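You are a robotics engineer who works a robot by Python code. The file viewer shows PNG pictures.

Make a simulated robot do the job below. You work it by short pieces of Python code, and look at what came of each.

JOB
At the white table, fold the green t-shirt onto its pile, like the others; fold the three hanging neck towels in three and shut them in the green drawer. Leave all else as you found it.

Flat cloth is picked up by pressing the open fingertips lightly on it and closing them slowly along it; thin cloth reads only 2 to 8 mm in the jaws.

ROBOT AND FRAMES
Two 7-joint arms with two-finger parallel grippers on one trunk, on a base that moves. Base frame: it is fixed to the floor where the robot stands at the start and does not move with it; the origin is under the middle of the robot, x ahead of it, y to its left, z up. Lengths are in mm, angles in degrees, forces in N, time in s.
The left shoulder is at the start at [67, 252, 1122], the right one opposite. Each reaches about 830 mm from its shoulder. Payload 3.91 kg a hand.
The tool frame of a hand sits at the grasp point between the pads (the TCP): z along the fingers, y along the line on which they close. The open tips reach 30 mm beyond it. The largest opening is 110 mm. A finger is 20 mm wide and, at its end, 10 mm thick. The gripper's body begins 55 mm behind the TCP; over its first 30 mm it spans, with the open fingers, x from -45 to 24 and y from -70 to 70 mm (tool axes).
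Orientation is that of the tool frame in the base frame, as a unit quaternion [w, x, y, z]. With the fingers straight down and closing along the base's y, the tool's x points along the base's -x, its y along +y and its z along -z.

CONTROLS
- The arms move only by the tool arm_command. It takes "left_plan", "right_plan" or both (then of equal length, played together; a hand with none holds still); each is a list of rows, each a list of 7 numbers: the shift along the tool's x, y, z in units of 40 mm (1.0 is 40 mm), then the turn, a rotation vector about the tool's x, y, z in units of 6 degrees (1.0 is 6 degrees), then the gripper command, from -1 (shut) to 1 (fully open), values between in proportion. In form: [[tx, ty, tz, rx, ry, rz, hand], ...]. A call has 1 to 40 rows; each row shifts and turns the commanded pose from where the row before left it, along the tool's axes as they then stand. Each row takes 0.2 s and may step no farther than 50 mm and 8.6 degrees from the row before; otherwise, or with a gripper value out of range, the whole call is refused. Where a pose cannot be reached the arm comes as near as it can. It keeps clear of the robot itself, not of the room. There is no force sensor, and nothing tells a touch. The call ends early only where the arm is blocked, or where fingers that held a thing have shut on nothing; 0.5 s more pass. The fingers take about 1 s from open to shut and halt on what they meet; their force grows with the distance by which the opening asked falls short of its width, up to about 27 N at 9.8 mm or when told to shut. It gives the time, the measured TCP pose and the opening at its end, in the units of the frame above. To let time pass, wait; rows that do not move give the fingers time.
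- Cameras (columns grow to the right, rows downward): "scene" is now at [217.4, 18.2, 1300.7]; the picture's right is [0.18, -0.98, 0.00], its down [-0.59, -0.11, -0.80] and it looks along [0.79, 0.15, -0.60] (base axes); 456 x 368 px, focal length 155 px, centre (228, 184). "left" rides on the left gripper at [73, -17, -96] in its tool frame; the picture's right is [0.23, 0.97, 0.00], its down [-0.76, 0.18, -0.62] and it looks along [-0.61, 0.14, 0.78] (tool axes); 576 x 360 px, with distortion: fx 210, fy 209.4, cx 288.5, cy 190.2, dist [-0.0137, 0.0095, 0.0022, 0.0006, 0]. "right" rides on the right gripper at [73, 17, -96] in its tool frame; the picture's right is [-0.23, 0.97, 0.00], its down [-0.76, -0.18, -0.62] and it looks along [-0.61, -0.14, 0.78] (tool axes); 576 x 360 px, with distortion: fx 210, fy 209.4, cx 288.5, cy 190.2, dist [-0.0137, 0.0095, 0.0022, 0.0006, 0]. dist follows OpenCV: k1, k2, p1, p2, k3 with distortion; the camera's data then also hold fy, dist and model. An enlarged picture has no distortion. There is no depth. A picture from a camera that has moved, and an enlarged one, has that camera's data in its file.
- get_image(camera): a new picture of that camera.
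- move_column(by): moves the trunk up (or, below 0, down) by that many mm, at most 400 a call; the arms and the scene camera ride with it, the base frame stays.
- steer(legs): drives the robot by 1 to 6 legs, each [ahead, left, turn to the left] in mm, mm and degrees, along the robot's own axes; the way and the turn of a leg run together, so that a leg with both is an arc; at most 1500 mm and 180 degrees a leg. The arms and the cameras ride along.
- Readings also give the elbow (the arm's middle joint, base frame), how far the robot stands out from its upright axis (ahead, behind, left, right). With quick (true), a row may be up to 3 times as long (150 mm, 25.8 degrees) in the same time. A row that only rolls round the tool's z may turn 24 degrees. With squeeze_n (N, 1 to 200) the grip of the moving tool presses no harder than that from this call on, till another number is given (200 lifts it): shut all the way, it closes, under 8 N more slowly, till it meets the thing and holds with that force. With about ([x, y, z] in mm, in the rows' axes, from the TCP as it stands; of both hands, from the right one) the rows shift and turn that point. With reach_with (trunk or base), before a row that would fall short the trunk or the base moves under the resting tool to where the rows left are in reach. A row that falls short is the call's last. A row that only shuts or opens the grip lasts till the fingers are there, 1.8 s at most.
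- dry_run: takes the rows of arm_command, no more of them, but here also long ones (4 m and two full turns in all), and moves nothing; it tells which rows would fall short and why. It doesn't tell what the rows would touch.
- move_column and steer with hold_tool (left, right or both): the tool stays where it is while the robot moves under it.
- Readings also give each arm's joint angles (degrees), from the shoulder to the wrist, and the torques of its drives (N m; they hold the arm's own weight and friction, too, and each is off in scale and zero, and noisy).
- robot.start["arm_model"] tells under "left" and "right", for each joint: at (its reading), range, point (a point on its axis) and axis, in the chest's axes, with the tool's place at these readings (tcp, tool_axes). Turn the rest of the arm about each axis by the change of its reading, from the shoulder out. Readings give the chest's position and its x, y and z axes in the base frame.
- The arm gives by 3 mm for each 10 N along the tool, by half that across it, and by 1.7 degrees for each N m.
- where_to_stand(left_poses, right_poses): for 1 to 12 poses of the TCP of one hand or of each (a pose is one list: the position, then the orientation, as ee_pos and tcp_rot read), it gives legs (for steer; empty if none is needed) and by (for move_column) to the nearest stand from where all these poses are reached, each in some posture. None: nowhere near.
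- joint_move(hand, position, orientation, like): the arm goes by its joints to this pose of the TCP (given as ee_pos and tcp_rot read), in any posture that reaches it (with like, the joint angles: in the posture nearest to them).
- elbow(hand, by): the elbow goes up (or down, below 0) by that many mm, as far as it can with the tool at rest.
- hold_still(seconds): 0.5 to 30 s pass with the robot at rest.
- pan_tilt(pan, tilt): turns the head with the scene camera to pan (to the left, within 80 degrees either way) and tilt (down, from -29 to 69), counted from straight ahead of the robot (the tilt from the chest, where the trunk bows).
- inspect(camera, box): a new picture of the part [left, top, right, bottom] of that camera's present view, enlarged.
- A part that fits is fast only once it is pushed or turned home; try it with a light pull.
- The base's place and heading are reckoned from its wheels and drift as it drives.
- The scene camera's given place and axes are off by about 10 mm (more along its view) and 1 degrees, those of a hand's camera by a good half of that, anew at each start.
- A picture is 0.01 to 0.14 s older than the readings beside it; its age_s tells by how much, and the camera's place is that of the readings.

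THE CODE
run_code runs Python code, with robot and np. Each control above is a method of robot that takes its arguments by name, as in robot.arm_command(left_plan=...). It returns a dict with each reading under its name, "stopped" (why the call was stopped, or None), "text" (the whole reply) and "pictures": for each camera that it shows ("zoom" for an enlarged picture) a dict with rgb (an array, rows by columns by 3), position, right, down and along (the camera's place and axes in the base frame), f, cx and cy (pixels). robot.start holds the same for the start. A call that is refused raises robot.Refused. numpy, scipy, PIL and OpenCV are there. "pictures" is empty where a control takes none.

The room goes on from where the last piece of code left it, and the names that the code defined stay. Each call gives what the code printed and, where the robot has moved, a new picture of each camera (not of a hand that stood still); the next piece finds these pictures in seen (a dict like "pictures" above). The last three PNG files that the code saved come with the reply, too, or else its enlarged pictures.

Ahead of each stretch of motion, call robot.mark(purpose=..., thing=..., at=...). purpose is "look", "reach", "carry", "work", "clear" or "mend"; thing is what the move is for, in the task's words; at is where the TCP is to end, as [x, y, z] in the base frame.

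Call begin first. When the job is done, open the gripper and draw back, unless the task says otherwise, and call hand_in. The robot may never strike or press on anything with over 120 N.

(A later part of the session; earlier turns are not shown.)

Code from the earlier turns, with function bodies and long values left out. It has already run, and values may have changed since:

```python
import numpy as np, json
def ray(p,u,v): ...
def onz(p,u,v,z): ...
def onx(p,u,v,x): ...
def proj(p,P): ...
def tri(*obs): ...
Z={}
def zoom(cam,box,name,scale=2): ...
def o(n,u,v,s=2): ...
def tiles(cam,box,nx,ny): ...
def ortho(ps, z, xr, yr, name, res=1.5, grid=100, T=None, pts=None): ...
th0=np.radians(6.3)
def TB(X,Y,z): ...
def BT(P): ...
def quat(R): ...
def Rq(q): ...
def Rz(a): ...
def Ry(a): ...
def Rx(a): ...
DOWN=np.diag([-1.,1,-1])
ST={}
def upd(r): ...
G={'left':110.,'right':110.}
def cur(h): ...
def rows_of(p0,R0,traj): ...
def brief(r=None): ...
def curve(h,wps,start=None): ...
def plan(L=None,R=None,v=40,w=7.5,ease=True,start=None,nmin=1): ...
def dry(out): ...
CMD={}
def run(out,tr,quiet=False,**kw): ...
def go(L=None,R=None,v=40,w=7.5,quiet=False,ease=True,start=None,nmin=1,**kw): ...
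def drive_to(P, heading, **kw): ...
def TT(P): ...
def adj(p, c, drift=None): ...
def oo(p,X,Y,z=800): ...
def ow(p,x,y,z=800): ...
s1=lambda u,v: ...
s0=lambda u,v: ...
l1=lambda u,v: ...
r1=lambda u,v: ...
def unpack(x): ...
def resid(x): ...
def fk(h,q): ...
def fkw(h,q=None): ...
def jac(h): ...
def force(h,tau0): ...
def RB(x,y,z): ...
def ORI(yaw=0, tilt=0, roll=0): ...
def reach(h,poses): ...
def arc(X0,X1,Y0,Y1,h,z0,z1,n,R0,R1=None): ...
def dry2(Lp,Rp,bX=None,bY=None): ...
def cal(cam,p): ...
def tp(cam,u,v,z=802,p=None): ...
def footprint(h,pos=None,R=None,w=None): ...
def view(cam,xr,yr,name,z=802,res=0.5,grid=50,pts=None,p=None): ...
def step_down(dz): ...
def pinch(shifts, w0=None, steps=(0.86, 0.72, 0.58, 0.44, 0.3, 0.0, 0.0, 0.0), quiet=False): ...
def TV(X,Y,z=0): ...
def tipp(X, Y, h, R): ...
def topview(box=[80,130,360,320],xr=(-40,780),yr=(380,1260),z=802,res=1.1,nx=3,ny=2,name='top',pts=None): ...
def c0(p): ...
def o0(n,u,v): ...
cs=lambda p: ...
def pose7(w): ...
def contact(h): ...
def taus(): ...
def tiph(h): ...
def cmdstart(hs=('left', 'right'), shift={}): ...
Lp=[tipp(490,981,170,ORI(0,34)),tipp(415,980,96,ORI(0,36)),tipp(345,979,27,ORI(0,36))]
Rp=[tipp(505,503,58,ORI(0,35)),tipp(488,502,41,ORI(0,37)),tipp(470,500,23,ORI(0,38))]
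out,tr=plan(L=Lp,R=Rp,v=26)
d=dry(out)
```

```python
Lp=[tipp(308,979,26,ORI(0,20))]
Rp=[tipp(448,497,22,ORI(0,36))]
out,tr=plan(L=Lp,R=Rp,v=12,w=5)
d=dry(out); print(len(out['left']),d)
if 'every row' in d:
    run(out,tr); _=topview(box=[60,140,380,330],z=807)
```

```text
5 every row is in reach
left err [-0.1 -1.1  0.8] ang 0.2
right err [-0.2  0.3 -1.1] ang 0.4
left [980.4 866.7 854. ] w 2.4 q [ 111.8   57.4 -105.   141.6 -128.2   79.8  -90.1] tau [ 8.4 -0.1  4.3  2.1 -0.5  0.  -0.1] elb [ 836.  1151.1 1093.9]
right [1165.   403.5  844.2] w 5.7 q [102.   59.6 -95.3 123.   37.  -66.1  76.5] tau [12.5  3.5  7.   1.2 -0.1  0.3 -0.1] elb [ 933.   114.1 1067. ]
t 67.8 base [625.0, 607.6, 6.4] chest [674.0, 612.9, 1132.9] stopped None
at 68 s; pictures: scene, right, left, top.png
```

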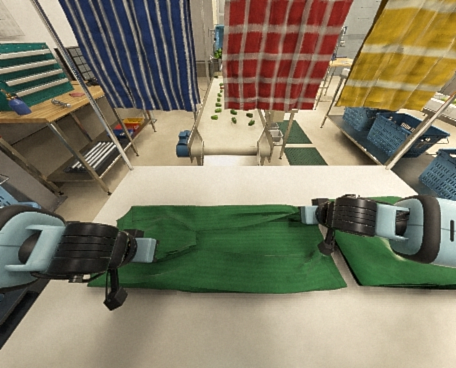

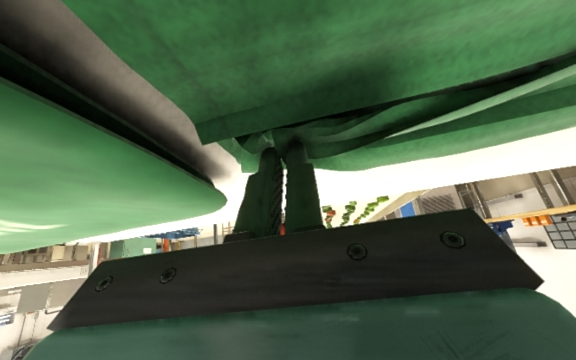

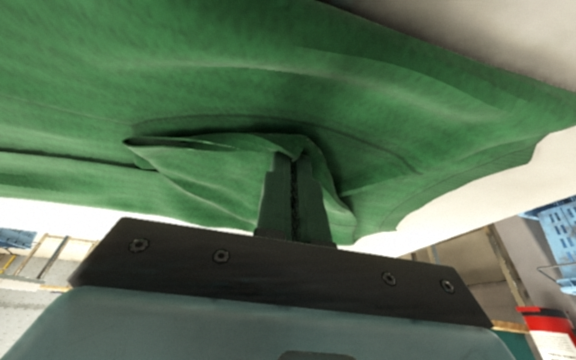

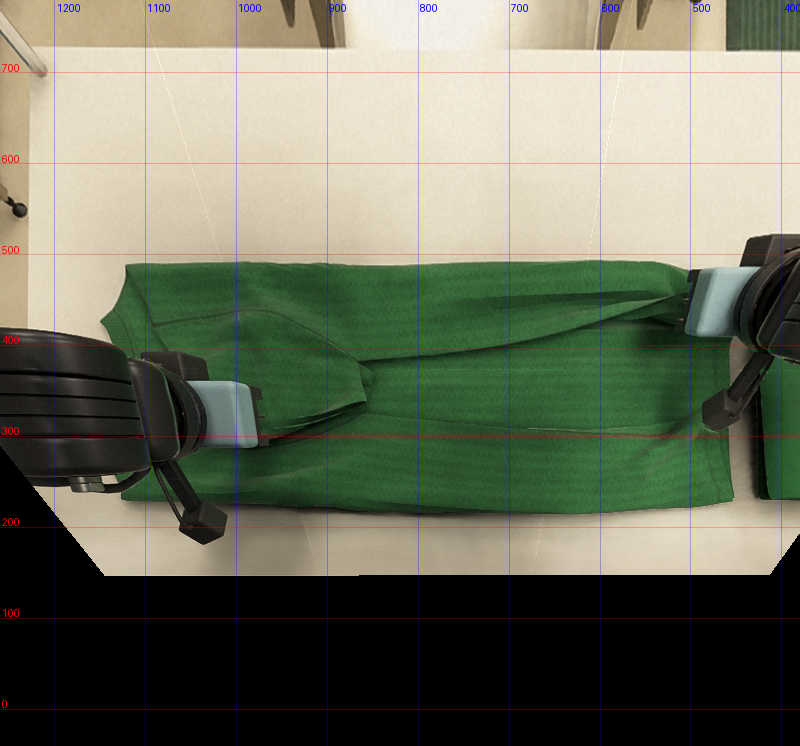

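```python
robot.mark(purpose='clear',thing='green t-shirt',at=list(map(float,TB(370,1000,900))))
go(L=[tipp(308,979,27,ORI(0,20))+(36,),tipp(312,980,50,ORI(0,16))+(40,),tipp(380,990,75,ORI(0,0))+(24,)],
   R=[tipp(448,495,23,ORI(0,36))+(36,),tipp(452,493,46,ORI(0,30))+(40,),tipp(490,478,70,ORI(0,5))+(20,)],v=20,quiet=True) if False else None
def grip(n=3,**ws):
    kw={}
    for h,w in ws.items():
        kw[h+'_plan']=[[0,0,0,0,0,0,(G[h]+(w-G[h])*(i+1)/n)/55-1] for i in range(n)]
    r=upd(robot.arm_command(**kw)); G.update({h:float(w) for h,w in ws.items()}); return r
grip(2,left=34,right=34)
go(L=[tipp(312,980,52,ORI(0,16))+(38,),tipp(385,990,78,ORI(0,0))+(24,)],
   R=[tipp(452,494,48,ORI(0,30))+(38,),tipp(495,478,72,ORI(0,5))+(20,)],v=30)
_=topview(box=[60,140,380,330],z=807)
_=view('left',(200,520),(820,1180),'vl',z=815)
_=view('right',(330,560),(400,700),'vr',z=812)
```

```text
left err [-1.   0.3 -0.2] ang 0.3
right err [0.2 0.5 0.4] ang 0.1
left [1065.   888.6  906.8] w 25.7 q [ 120.8   50.6  -98.   113.4  -90.6   83.6 -117. ] tau [11.4 -0.4  5.3  0.7 -0.2 -0.1 -0. ] elb [ 870.9 1128.  1130. ]
right [1229.2  391.6  901.3] w 19.2 q [114.5  46.1 -90.4  89.7  84.3 -83.5  43.9] tau [17.5  1.8  7.6 -0.2  0.2  0.2 -0. ] elb [ 993.1  174.  1107.1]
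t 75.4 base [624.9, 607.6, 6.4] chest [673.9, 613.1, 1132.2] stopped None
at 75 s; pictures: scene, right, left, top.png, vl.png, vr.png
```

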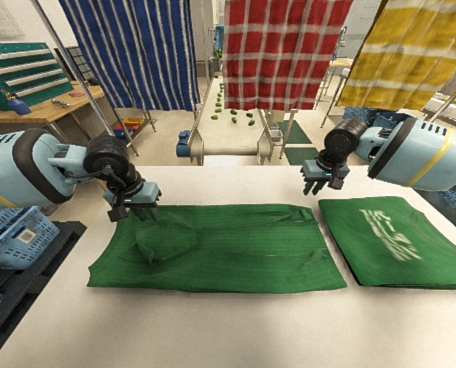

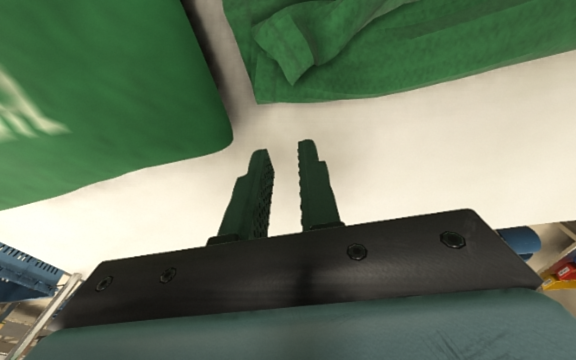

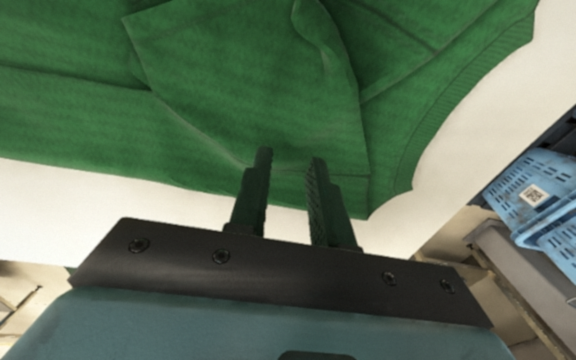

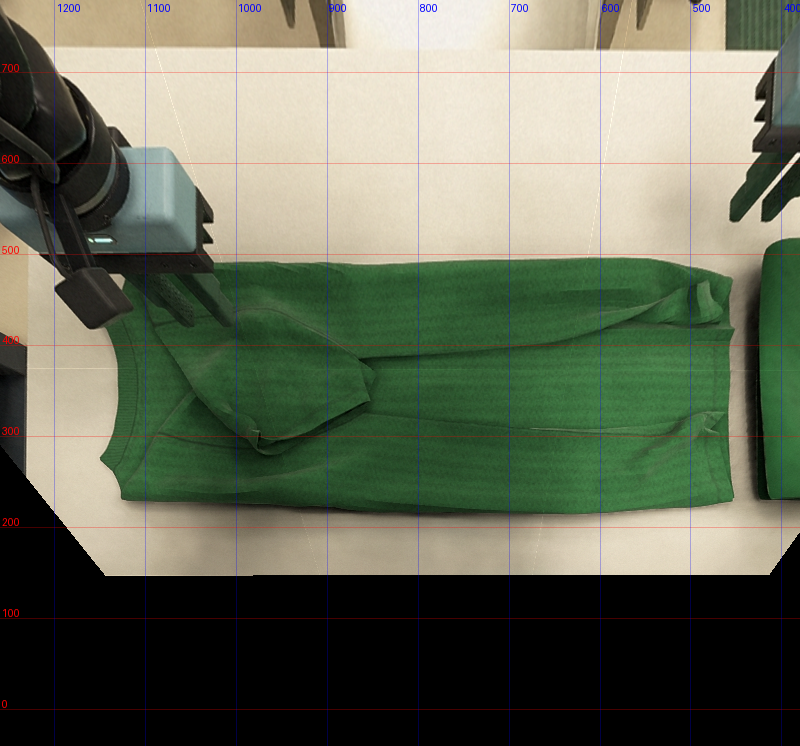

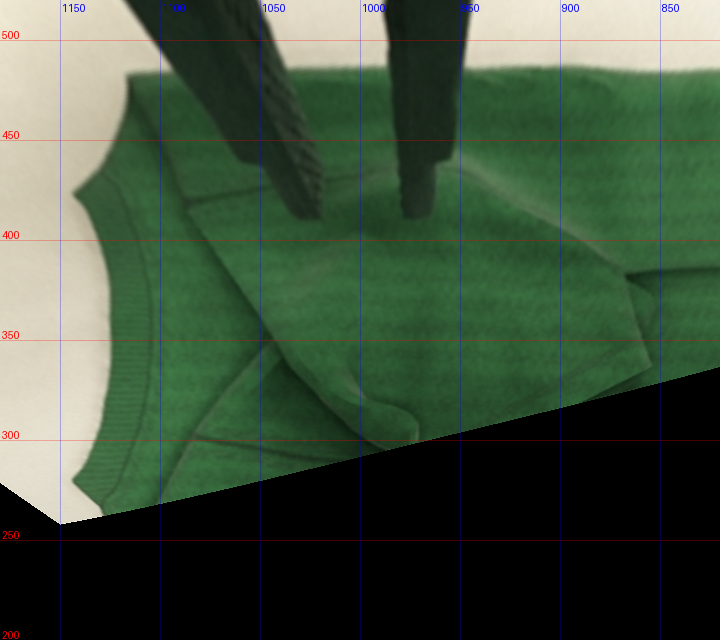

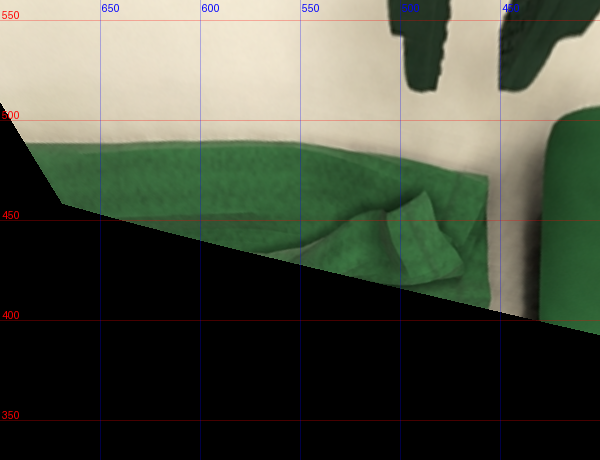

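```python
zoom('scene',[120,220,196,281],'a');zoom('scene',[255,190,331,251],'b');zoom('right',[200,0,440,130],'gr')
```

```text
at 75 s; pictures: a.png, b.png, gr.png
```

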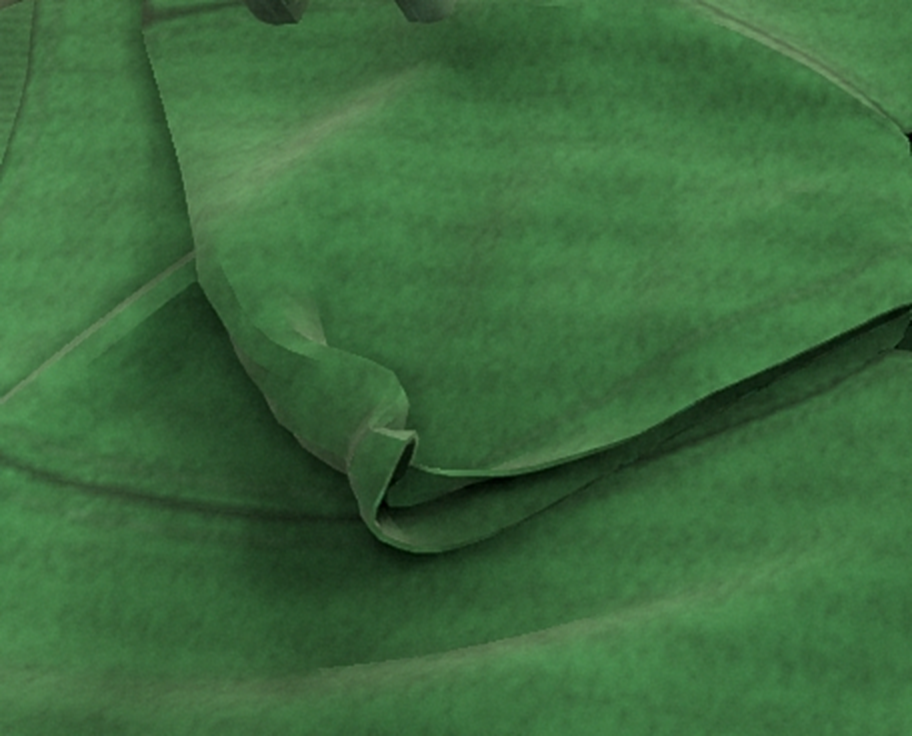

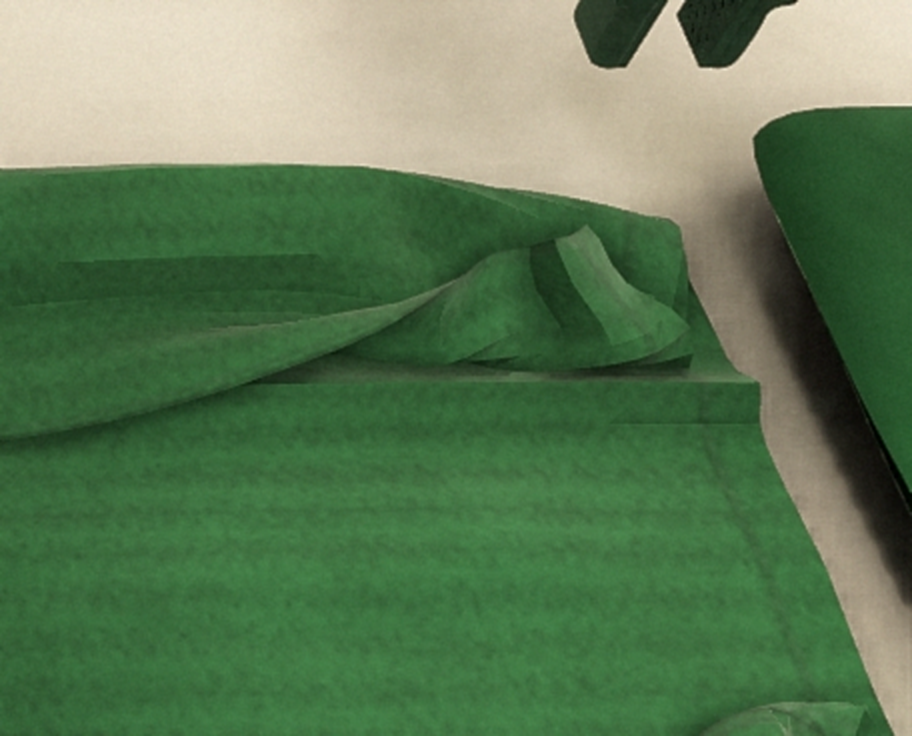

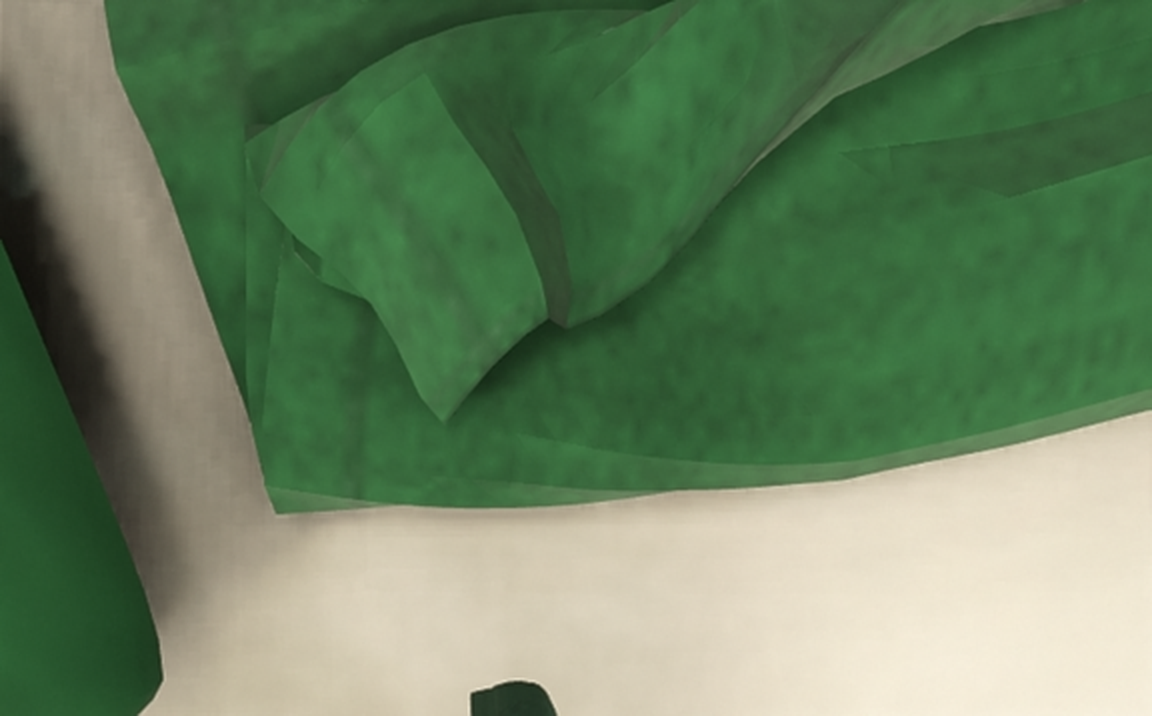

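```python
robot.mark(purpose='work',thing='green t-shirt: smooth the far sleeve and hem corner',at=list(map(float,TB(250,975,850))))
Lb=[tipp(350,993,23,ORI(0,-3))+(14,),tipp(305,985,20.5,ORI(0,-5)),tipp(250,972,20,ORI(0,-8)),tipp(250,1000,75,ORI(0,-8))+(30,)]
Rb=[tipp(484,490,20,ORI(0,-5))+(16,),tipp(435,486,18,ORI(0,-8)),tipp(365,476,16.5,ORI(0,-8)),tipp(372,476,70,ORI(0,-3))+(20,)]
out,tr=plan(L=Lb,R=Rb,v=20); d=dry(out); print(d)
if 'every row' in d:
    run(out,tr); _=topview(box=[60,140,380,330],z=807)
    zoom('scene',[265,195,341,256],'b')
```

```text
every row is in reach
left err [ 0.7  0.7 -0.1] ang 0.2
right err [-0.1  0.2 -0.3] ang 0.4
left [935.6 884.6 903.6] w 30.8 q [ 119.2   60.8  -98.   135.2  -86.8   86.9 -106.1] tau [ 8.5 -0.3  4.6  0.7 -0.  -0.  -0.1] elb [ 821.9 1160.  1123.1]
right [1111.   376.3  898.7] w 19.2 q [113.6  57.7 -90.7 113.   88.5 -88.8  55.4] tau [13.1  1.   7.9 -0.5  0.4  0.  -0.1] elb [ 948.8  123.1 1106.9]
t 78.9 base [625.0, 607.6, 6.4] chest [673.9, 613.1, 1132.4] stopped None
at 79 s; pictures: scene, right, left, top.png, b.png
```

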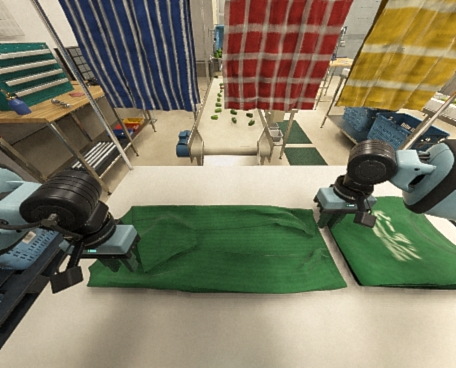

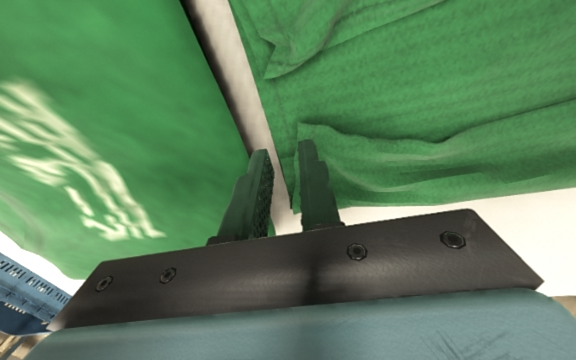

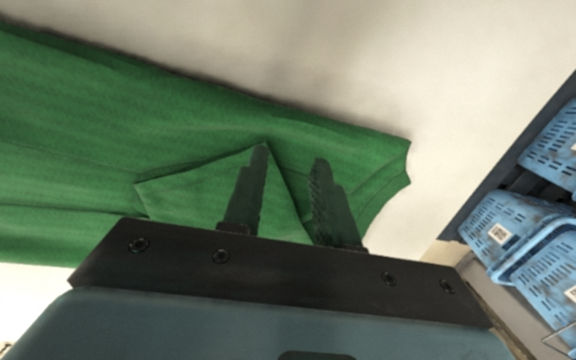

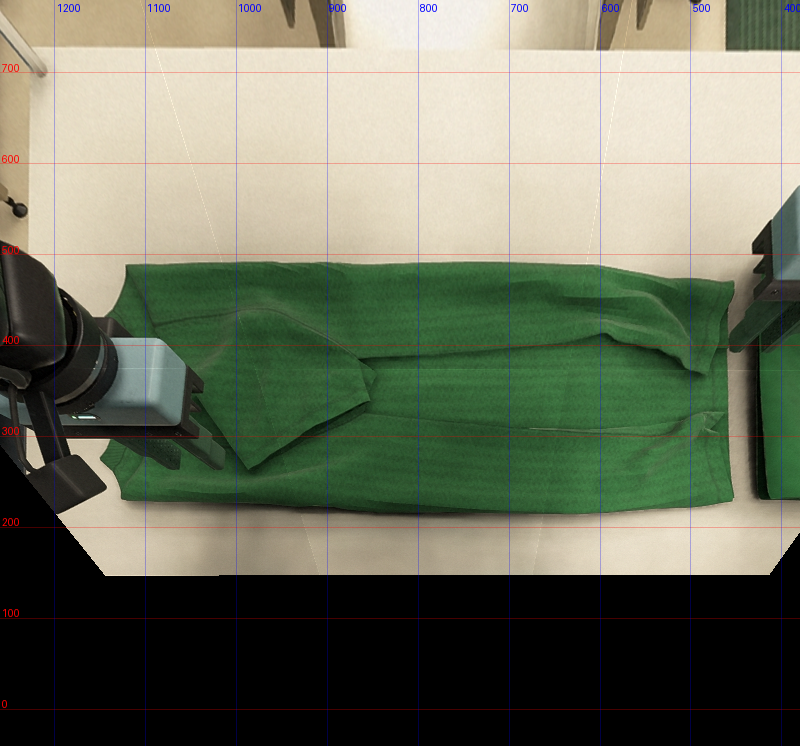

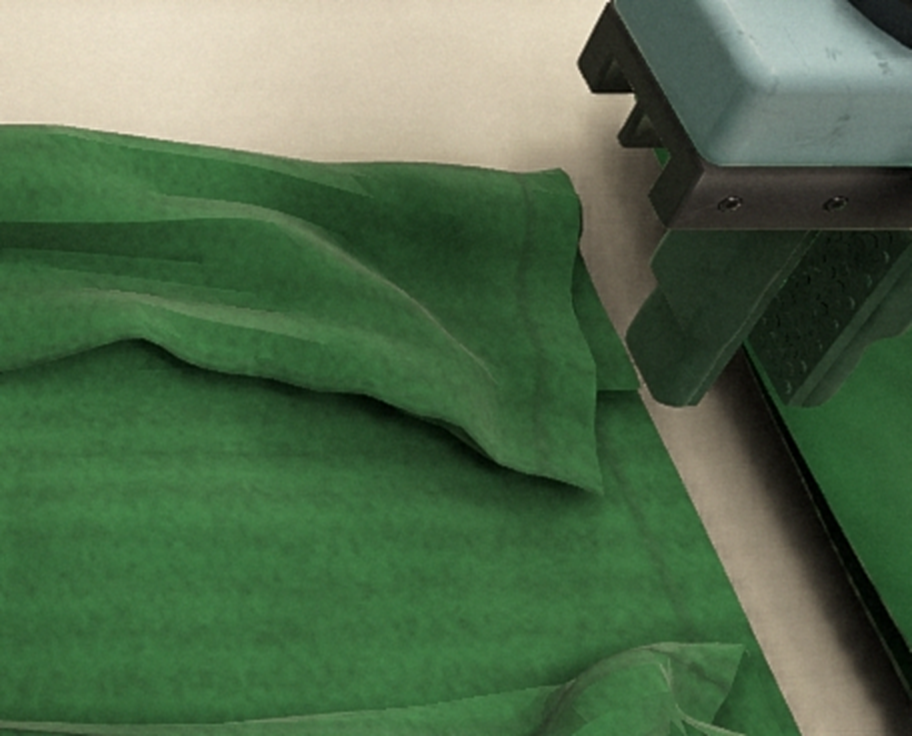

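```python
def OR2(yaw=0,tilt=0,side=0):
    # side>0: fingers lean to point toward +Y (left); tilt>0: point forward; yaw about the fingers' axis
    return Rz(np.degrees(th0))@Rx(side)@Ry(-tilt)@Rz(yaw)@DOWN
print(BT(TB(0,0,0)+100*OR2(0,0,30)[:,2]), BT(TB(0,0,0)+100*OR2(90,0,0)[:,0]))
def short(t): 
    return 'OK' if 'every row' in t else t[:170].replace('\n',' ')
path1=[(490,70),(490,10),(420,130),(330,235),(250,225),(165,42)]
for near in('left','right'):
  for bX,bY in((-130,330),(-170,330),(-150,400),(-150,260)):
    for tl in(0,15):
      Xl,Xr=(255,450) if near=='left' else (450,255)
      Lp=[tipp(Xl,y,h,OR2(0,tl)) for y,h in path1]; Rp=[tipp(Xr,y,h,OR2(0,tl)) for y,h in path1]
      print(near,bX,bY,tl,short(dry2(Lp,Rp,bX,bY)))
```

```text
[  0.   50.  -86.6] [  -0. -100.    0.]
left -130 330 0 right hand would fall short: row 1, 2, 3 (row 1: the arm would meet the robot's body; short by 50.0 mm and 0.0 degrees; another posture of the arm reaches the last pose; 
left -130 330 15 right hand would fall short: row 1, 2 (row 1: the arm would meet the robot's body; short by 19.0 mm and 1.0 degrees; another posture of the arm reaches the last pose; wit
left -170 330 0 right hand would fall short: row 1, 2, 3, 4 (row 1: the arm would meet the robot's body; short by 77.0 mm and 0.0 degrees; another posture of the arm reaches the last pos
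left -170 330 15 right hand would fall short: row 1, 2, 3 (row 1: the arm would meet the robot's body; short by 41.0 mm and 2.0 degrees; another posture of the arm reaches the last pose; 
left -150 400 0 left hand would fall short: row 6 (row 6: the arm would meet the robot's body; short by 192.0 mm and 0.0 degrees; no clear posture reaches the last pose from here; it doe
left -150 400 15 left hand would fall short: row 6 (row 6: the arm would meet the robot's body; short by 201.0 mm and 0.0 degrees; no clear posture reaches the last pose from here; it doe
left -150 260 0 right hand would fall short: row 1, 2, 3, 4 (row 1: the arm would meet the robot's body; short by 124.0 mm and 1.0 degrees; another posture of the arm reaches the last po
left -150 260 15 right hand would fall short: row 1, 2, 3, 4 (row 1: the arm would meet the robot's body; short by 96.0 mm and 4.0 degrees; another posture of the arm reaches the last pos
right -130 330 0 left hand would fall short: row 5, 6 (row 5: the arm would meet the robot's body; short by 6.0 mm and 0.0 degrees; no clear posture reaches the last pose from here; it do
right -130 330 15 left hand would fall short: row 6 (row 6: the arm would meet the robot's body; short by 69.0 mm and 0.0 degrees; no clear posture reaches the last pose from here; it does
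right -170 330 0 left hand would fall short: row 5, 6 (row 5: the arm would meet the robot's body; short by 51.0 mm and 0.0 degrees; no clear posture reaches the last pose from here; it d
right -170 330 15 left hand would fall short: row 6 (row 6: the arm would meet the robot's body; short by 149.0 mm and 0.0 degrees; no clear posture reaches the last pose from here; it doe
right -150 400 0 left hand would fall short: row 4, 5, 6 (row 4: the arm would meet the robot's body; short by 20.0 mm and 0.0 degrees; no clear posture reaches the last pose from here; i
right -150 400 15 left hand would fall short: row 5, 6 (row 5: the arm would meet the robot's body; short by 49.0 mm and 0.0 degrees; no clear posture reaches the last pose from here; it d
right -150 260 0 left hand would fall short: row 6 (row 6: the arm would meet the robot's body; short by 35.0 mm and 0.0 degrees; no clear posture reaches the last pose from here; it does
right -150 260 15 right hand would fall short: row 1, 2, 3 (row 1: the arm would meet the robot's body; short by 53.0 mm and 2.0 degrees; another posture of the arm reaches the last pose;
at 79 s; pictures: scene
```

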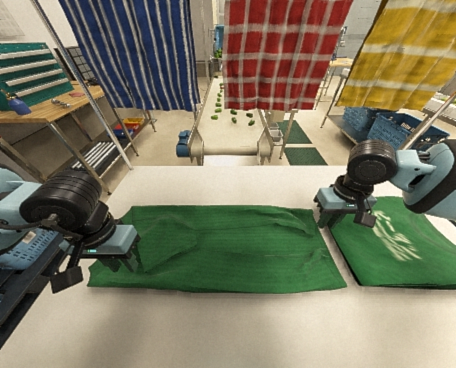

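```python
def rel(x,y,h,R): 
    b=BT(ST['robot x, y, heading'][:2]); return tipp(b[0]+x,b[1]+y,h,R)
def span(hand,x,h,R,via=None):
    sg=1 if hand=='left' else -1
    ys=[sg*y for y in range(200,-301,-25)]
    ps=(via or [])+[rel(x,y,h,R) for y in ys]
    r=reach(hand,ps); t=r['text']
    if 'every row' in t: return ys[-1]
    import re
    k=int(re.search(r'row (\d+)',t).group(1))-1-len(via or [])
    return (ys[k-1] if k>0 else None, re.search(r'\(row \d+: ([^;]*)',t).group(1)[:28])
for hand in('left','right'):
  sg=1 if hand=='left' else -1
  for x in(370,420,480,560,620):
    print(hand,x,[span(hand,x,h,OR2(0,0,-sg*s)) for h,s in((20,0),(20,35),(300,0),(300,35))])
```

```text
left 370 [(-175, 'the arm would meet the robot'), -300, (-125, 'the arm would meet the robot'), (-250, 'the arm would meet the robot')]
left 420 [(-175, 'the arm would meet the robot'), (-275, 'the arm would meet the other'), (-125, 'the arm would meet the robot'), (-250, 'the arm would meet the other')]
left 480 [(-150, 'the arm would meet the robot'), (-275, 'the arm would meet the robot'), (-100, 'the arm would meet the robot'), (-225, 'the arm would meet the other')]
left 560 [(-100, 'the arm would meet the robot'), (-225, 'the arm would meet the robot'), (-50, 'the arm would meet the robot'), (-200, 'the arm would meet the robot')]
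left 620 [(-50, 'the arm would meet the robot'), (-150, 'the arm would meet the robot'), (25, 'the arm would meet the robot'), (-125, 'the arm would meet the robot')]
right 370 [(125, 'the arm would meet the other'), (250, 'the arm would meet the other'), (125, 'the arm would meet the robot'), (175, 'the arm would meet the other')]
right 420 [(175, 'the arm would meet the robot'), 300, (125, 'the arm would meet the robot'), (250, 'the arm would meet the robot')]
right 480 [(150, 'the arm would meet the robot'), (275, 'the arm would meet the robot'), (100, 'the arm would meet the robot'), (250, 'the arm would meet the robot')]
right 560 [(100, 'the arm would meet the robot'), (225, 'the arm would meet the robot'), (50, 'the arm would meet the robot'), (200, 'the arm would meet the robot')]
right 620 [(50, 'the arm would meet the robot'), (150, 'the arm would meet the robot'), (-25, 'the arm would meet the robot'), (125, 'the arm would meet the robot')]
at 79 s; pictures: scene
```

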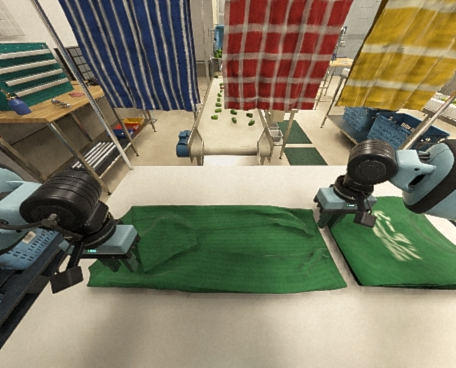

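```python
def stand(L=None,R=None):
    kw={}
    if L: kw['left_poses']=[pose7(w) for w in L]
    if R: kw['right_poses']=[pose7(w) for w in R]
    r=robot.where_to_stand(**kw)
    if r['legs'] is None: return None
    x,y,a=ST['robot x, y, heading']; P=np.array([x,y,0.])
    for lg in r['legs']:
        P=P+Rz(a)@np.array([lg[0],lg[1],0]); a+=lg[2]
    return BT(P[:2]),round(a-6.3,1),r['by']
for X in(350,450,550):
    print(X,[ (Y,stand(L=[tipp(X,Y,20,OR2())])) for Y in(350,280,210,140,70,0,-70)])
for near in('left',):
  for bX,bY in((-115,425),(-115,440),(-100,425)):
    for tl in(0,12):
      leans=[0,0,-5,-15,-25,-25]
      Lp=[tipp(245,y,h,OR2(0,0,s)) for (y,h),s in zip(path1,leans)]; Rp=[tipp(455,y,h,OR2(0,tl,0)) for y,h in path1]
      print(near,bX,bY,tl,short(dry2(Lp,Rp,bX,bY)))
```

```text
350 [(350, (array([-83.6, 459.4]), 0.1, -100.0)), (280, (array([-83.5, 384.4]), 0.1, 0.0)), (210, (array([-158.4,  309.3]), -14.9, 0.0)), (140, (array([-158.4,  309.3]), -29.9, 0.0)), (70, (array([-233.5,  384.2]), -59.9, 0.0)), (0, (array([-233.4,  309.2]), -59.9, 0.0)), (-70, (array([-233.3,  234.2]), -59.9, 0.0))]
450 [(350, (array([-158.5,  384.3]), -29.9, 0.0)), (280, (array([-158.5,  384.3]), -29.9, 0.0)), (210, (array([-158.4,  309.3]), -29.9, 0.0)), (140, (array([-233.4,  309.2]), -59.9, 0.0)), (70, (array([-233.3,  234.2]), -59.9, 0.0)), (0, (array([-233.3,  234.2]), -59.9, -100.0)), (-70, (array([ -82.3, -290.6]), 0.1, 0.0))]
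550 [(350, (array([-158.4,  309.3]), -29.9, 0.0)), (280, (array([ 292.5, -214.9]), 0.1, 0.0)), (210, (array([ 292.5, -214.9]), 0.1, 0.0)), (140, (array([  67.7, -290.3]), 0.1, 0.0)), (70, (array([  -7.3, -290.4]), 0.1, 0.0)), (0, (array([  -7.3, -290.4]), 0.1, 0.0)), (-70, (array([  -7.3, -290.4]), 0.1, 0.0))]
left -115 425 0 OK
left -115 425 12 OK
left -115 440 0 OK
left -115 440 12 OK
left -100 425 0 OK
left -100 425 12 OK
at 79 s; pictures: scene
```

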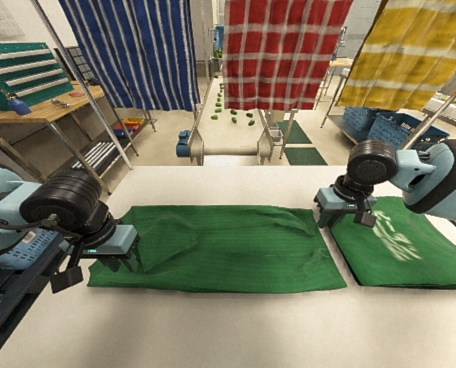

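```python
robot.mark(purpose='reach',thing='green t-shirt (hem corners)',at=list(map(float,TB(245,490,840))))
t0=ST['t']; drive_to(TB(-112,432,0),6.3); print(ST['t']-t0,BT(ST['robot x, y, heading'][:2]),ST['robot x, y, heading'])
_=topview(box=[100,150,400,330],z=807,xr=(130,600),yr=(-20,800),res=0.9,name='top')
_=view('scene',(130,600),(-20,800),'top2',z=830,res=0.9,grid=100,p=Z['top'])
_=view('right',(150,560),(20,480),'vr',z=830,res=0.7)
```

```text
leg [ -28.1 -327.4] -0.10000000000000053 -> [631.3, 285.9, 5.7] None
3.299999999999997 [-113.2  439. ] [631.3, 285.9, 5.7]
at 82 s; pictures: scene, right, left, top.png, top2.png, vr.png
```

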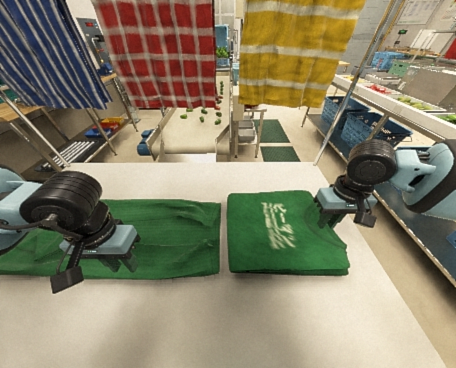

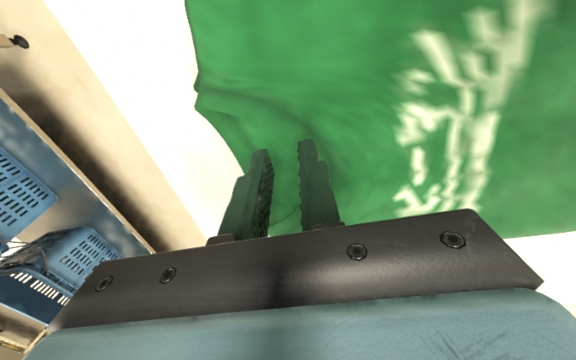

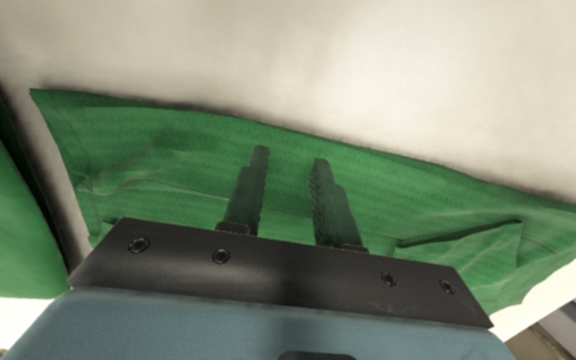

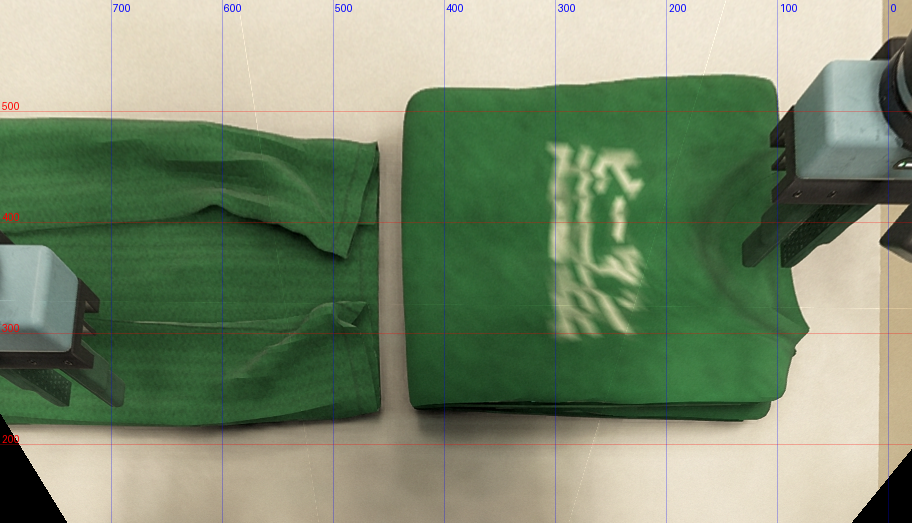

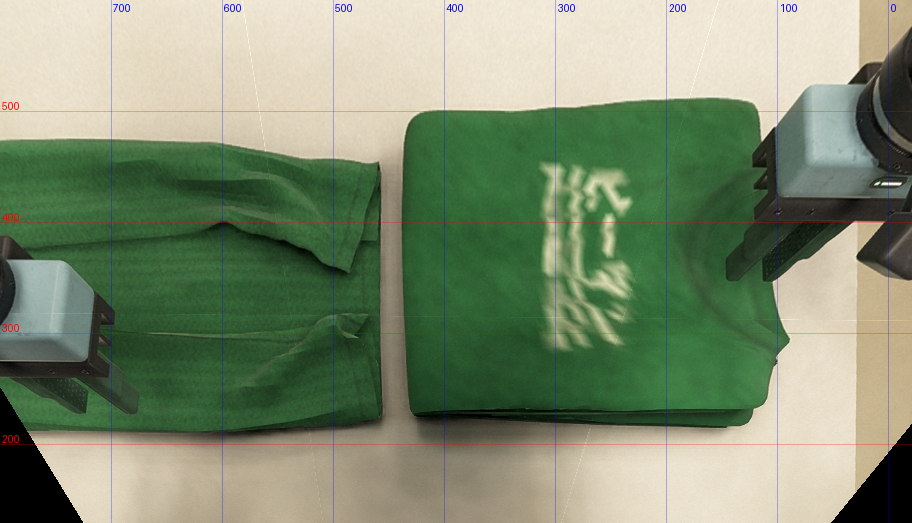

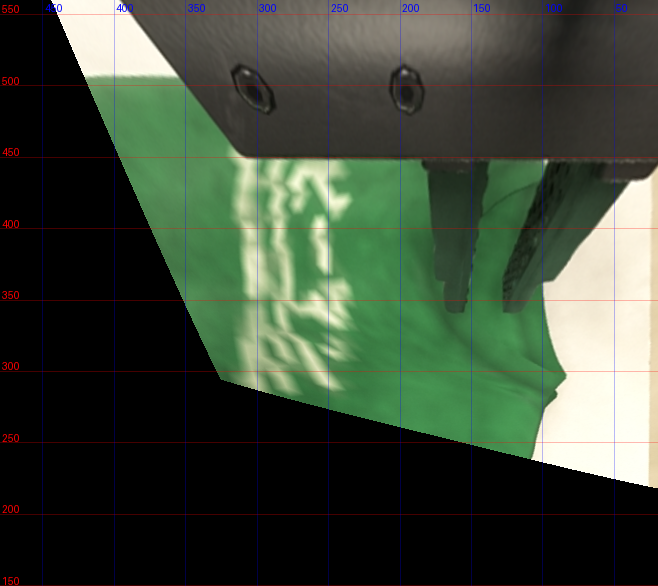

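```python
Lp=[tipp(238,580,70,OR2(0,0))+(46,),tipp(240,510,50,OR2(0,0))+(50,),tipp(241,496,32,OR2(0,0))+(50,)]
Rp=[tipp(430,330,85,OR2(0,0))+(36,),tipp(455,470,60,OR2(0,5))+(50,),tipp(456,499,34,OR2(0,5))+(50,)]
out,tr=plan(L=Lp,R=Rp,v=38); d=dry(out); print(d)
if 'every row' in d:
    run(out,tr)
    _=view('left',(180,330),(410,640),'vl',z=809,res=0.4,pts=footprint('left'))
    _=view('right',(380,530),(410,640),'vr',z=809,res=0.4,pts=footprint('right'))
```

```text
every row is in reach
left err [ 0.1  0.9 -0.4] ang 0.2
right err [ 0.4  0.7 -0.3] ang 0.1
left [977.2 382.4 860.6] w 49.7 q [113.1  25.1 -99.1 124.2 -99.9  83.4 -79.6] tau [11.5 -0.   5.1  1.6 -0.2 -0.  -0. ] elb [ 969.9  688.  1092. ]
right [1188.3  408.4  862.6] w 49.1 q [110.6  -4.2 -91.8  60.2  79.8 -83.1  64.6] tau [19.5  0.5  5.7  0.1  0.1  0.2 -0. ] elb [1041.9  128.  1080. ]
t 85.0 base [631.4, 286.2, 5.7] chest [679.1, 289.3, 1132.3] stopped None
at 85 s; pictures: scene, right, left, vl.png, vr.png
```

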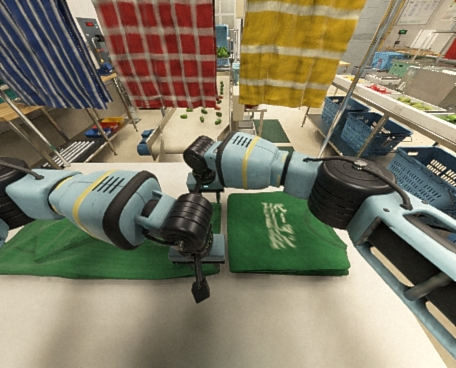

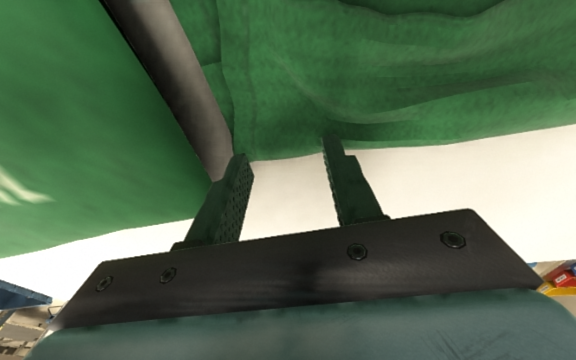

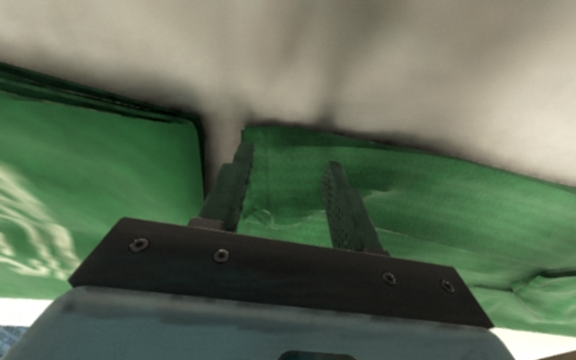

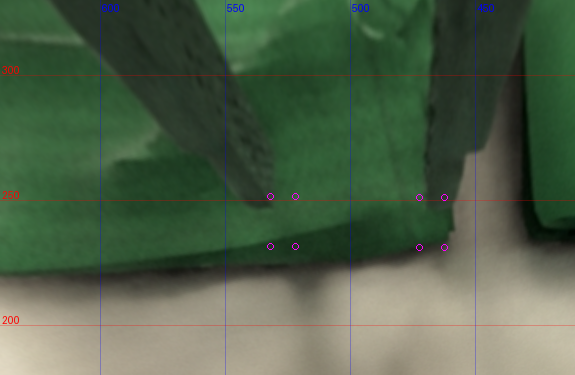

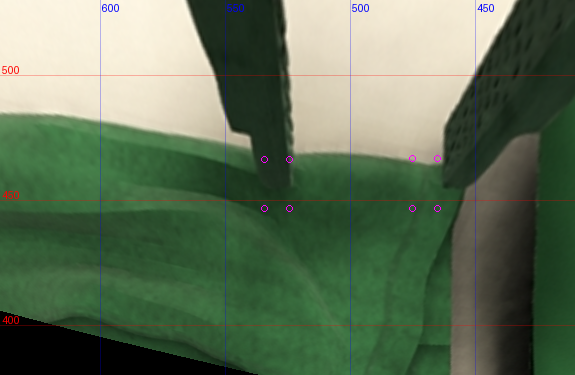

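```python
tau0=taus()
go(L=[tipp(245,497,6,OR2(0,0))],R=[tipp(450,498,6,OR2(0,3))],v=9,quiet=True)
for h in('left','right'): print(h,tiph(h),force(h,tau0[h]))
robot.mark(purpose='carry',thing='green t-shirt: hem half onto its pile',at=list(map(float,TB(250,175,870))))
pinch({'left':TV(0,10,0),'right':TV(0,10,0)})
zoom('left',[170,80,410,230],'gl',1);zoom('right',[170,80,410,230],'gr',1)
```

```text
left [245.4 496.9   7.5] [0.6 0.6 2.7]
right [450.1 498.4   7.8] [2.5 0.1 3.5]
left [980.1 392.5 836.1] w 7.8 q [ 110.6   27.  -101.4  123.5 -103.9   81.2  -81.4] tau [10.9  0.7  4.2  1.7 -0.1  0.2 -0.1] elb [ 962.9  696.9 1078. ]
right [1182.4  415.4  837.3] w 8.9 q [108.3  -6.5 -93.2  56.1  80.5 -81.5  63.5] tau [16.5 -1.   4.4 -0.5  0.3  0.3  0. ] elb [1036.   140.1 1068. ]
t 88.1 base [631.4, 286.2, 5.7] chest [678.4, 289.2, 1133.1] stopped None
at 88 s; pictures: scene, right, left, gl.png, gr.png
```

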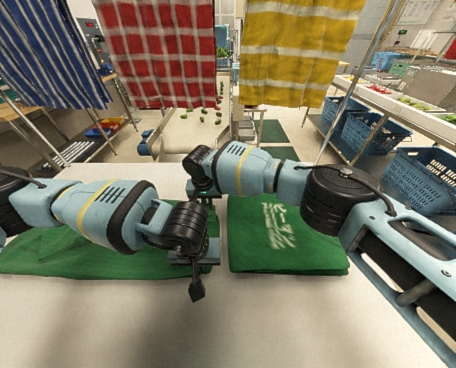

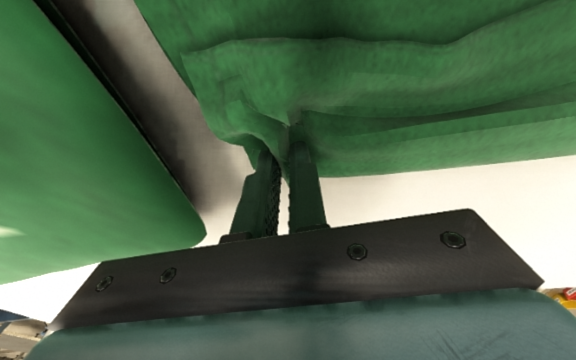

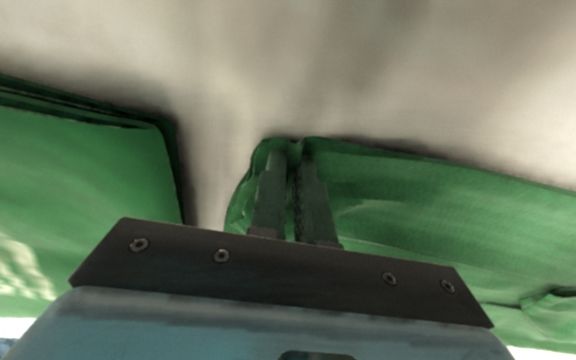

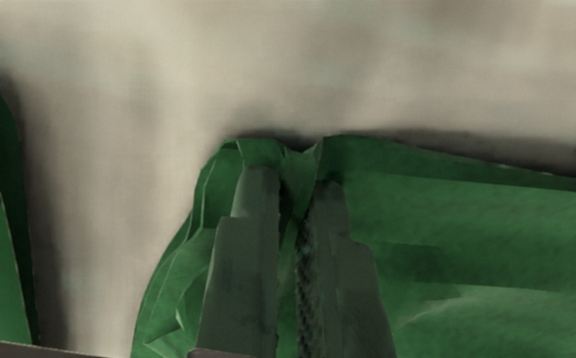

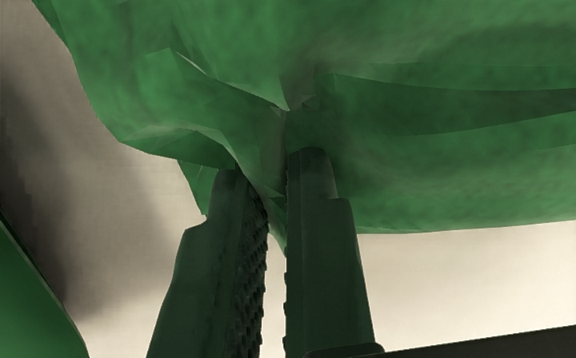

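```python
ys=[(495,40),(455,110),(400,175),(340,222),(285,220)]
Xl=[246,249,253,256,257]; Xr=[452,460,467,471,472]; ln=[0,0,-5,-12,-17]
Lp=[tipp(x,y,h,OR2(0,0,s)) for x,(y,h),s in zip(Xl,ys,ln)]; Rp=[tipp(x,y,h,OR2(0,3,0)) for x,(y,h) in zip(Xr,ys)]
L2=[tipp(257,184,48,OR2(0,0,-22))];R2=[tipp(472,184,48,OR2(0,3,0))]
print(short(dry2(Lp+L2,Rp+R2)))
out,tr=plan(L=Lp,R=Rp,v=28,start=cmdstart()); d=dry(out); print(d)
if 'every row' in d:
    run(out,tr)
```

```text
OK
every row is in reach
left err [ 2.4 -0.8 -0.3] ang 0.5
right err [-0.1  0.7  0.1] ang 0.5
left [1017.6  181.4 1047.4] w 7.0 q [125.8  -1.1 -79.4  96.8 -83.6  82.8 -79.9] tau [12.6  1.4  6.1 -0.2 -0.2 -0.4 -0. ] elb [1001.1  540.  1175.1]
right [1228.2  197.6 1049.1] w 8.6 q [ 125.9   25.9  -82.4   78.6   92.6 -100.8   52.4] tau [19.7  1.1  7.3 -1.9  0.1 -0.  -0.2] elb [1042.   -45.8 1171.1]
t 91.1 base [631.4, 286.2, 5.7] chest [678.8, 289.2, 1133.1] stopped None
at 91 s; pictures: scene, right, left
```

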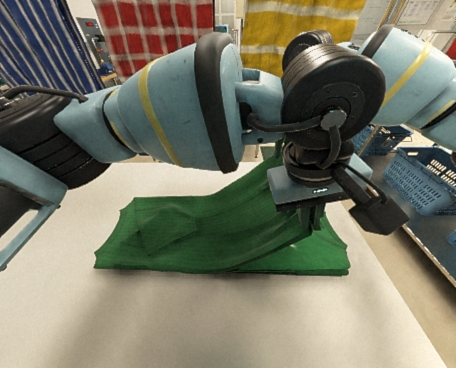

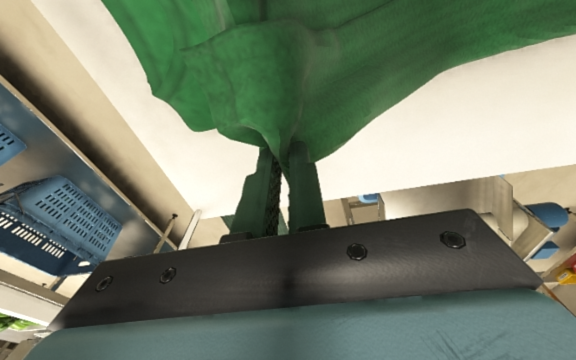

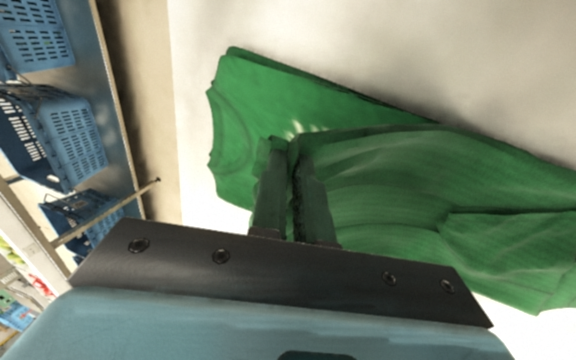

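```python
print('shoulders',tp('scene',95,268,806),tp('scene',135,197,806))
L2=[tipp(258,228,140,OR2(0,0,-20)),tipp(258,186,50,OR2(0,0,-22))];R2=[tipp(473,228,140,OR2(0,3,0)),tipp(473,186,48,OR2(0,3,0))]
out,tr=plan(L=L2,R=R2,v=26); d=dry(out); print(d)
if 'every row' in d:
    run(out,tr)
    _=topview(box=[70,150,400,330],z=830,xr=(130,600),yr=(-20,880),res=0.9,name='top')
    _=view('left',(180,400),(60,400),'vl',z=835,res=0.5)
    _=view('right',(330,560),(60,400),'vr',z=835,res=0.5)
```

```text
shoulders [246.2 807.5 806. ] [505.  804.2 806. ]
every row is in reach
left err [ 0.1  0.7 -0.4] ang 0.3
right err [0.5 1.  0. ] ang 0.2
left [1026.9   87.1  876.4] w 7.0 q [ 109.5  -14.2  -94.3   81.5 -100.3   64.9  -83. ] tau [11.7 -1.9  5.5  1.8 -0.2 -0.5 -0. ] elb [ 992.   464.  1074.9]
right [1240.7   99.6  877. ] w 8.6 q [110.8  39.7 -88.7  84.5  82.6 -83.9  44.8] tau [17.7  2.6  7.5 -0.2  0.   0.1 -0. ] elb [1013.  -120.  1090.1]
t 94.0 base [631.4, 286.2, 5.7] chest [678.9, 289.4, 1132.7] stopped None
at 94 s; pictures: scene, right, left, top.png, vl.png, vr.png
```

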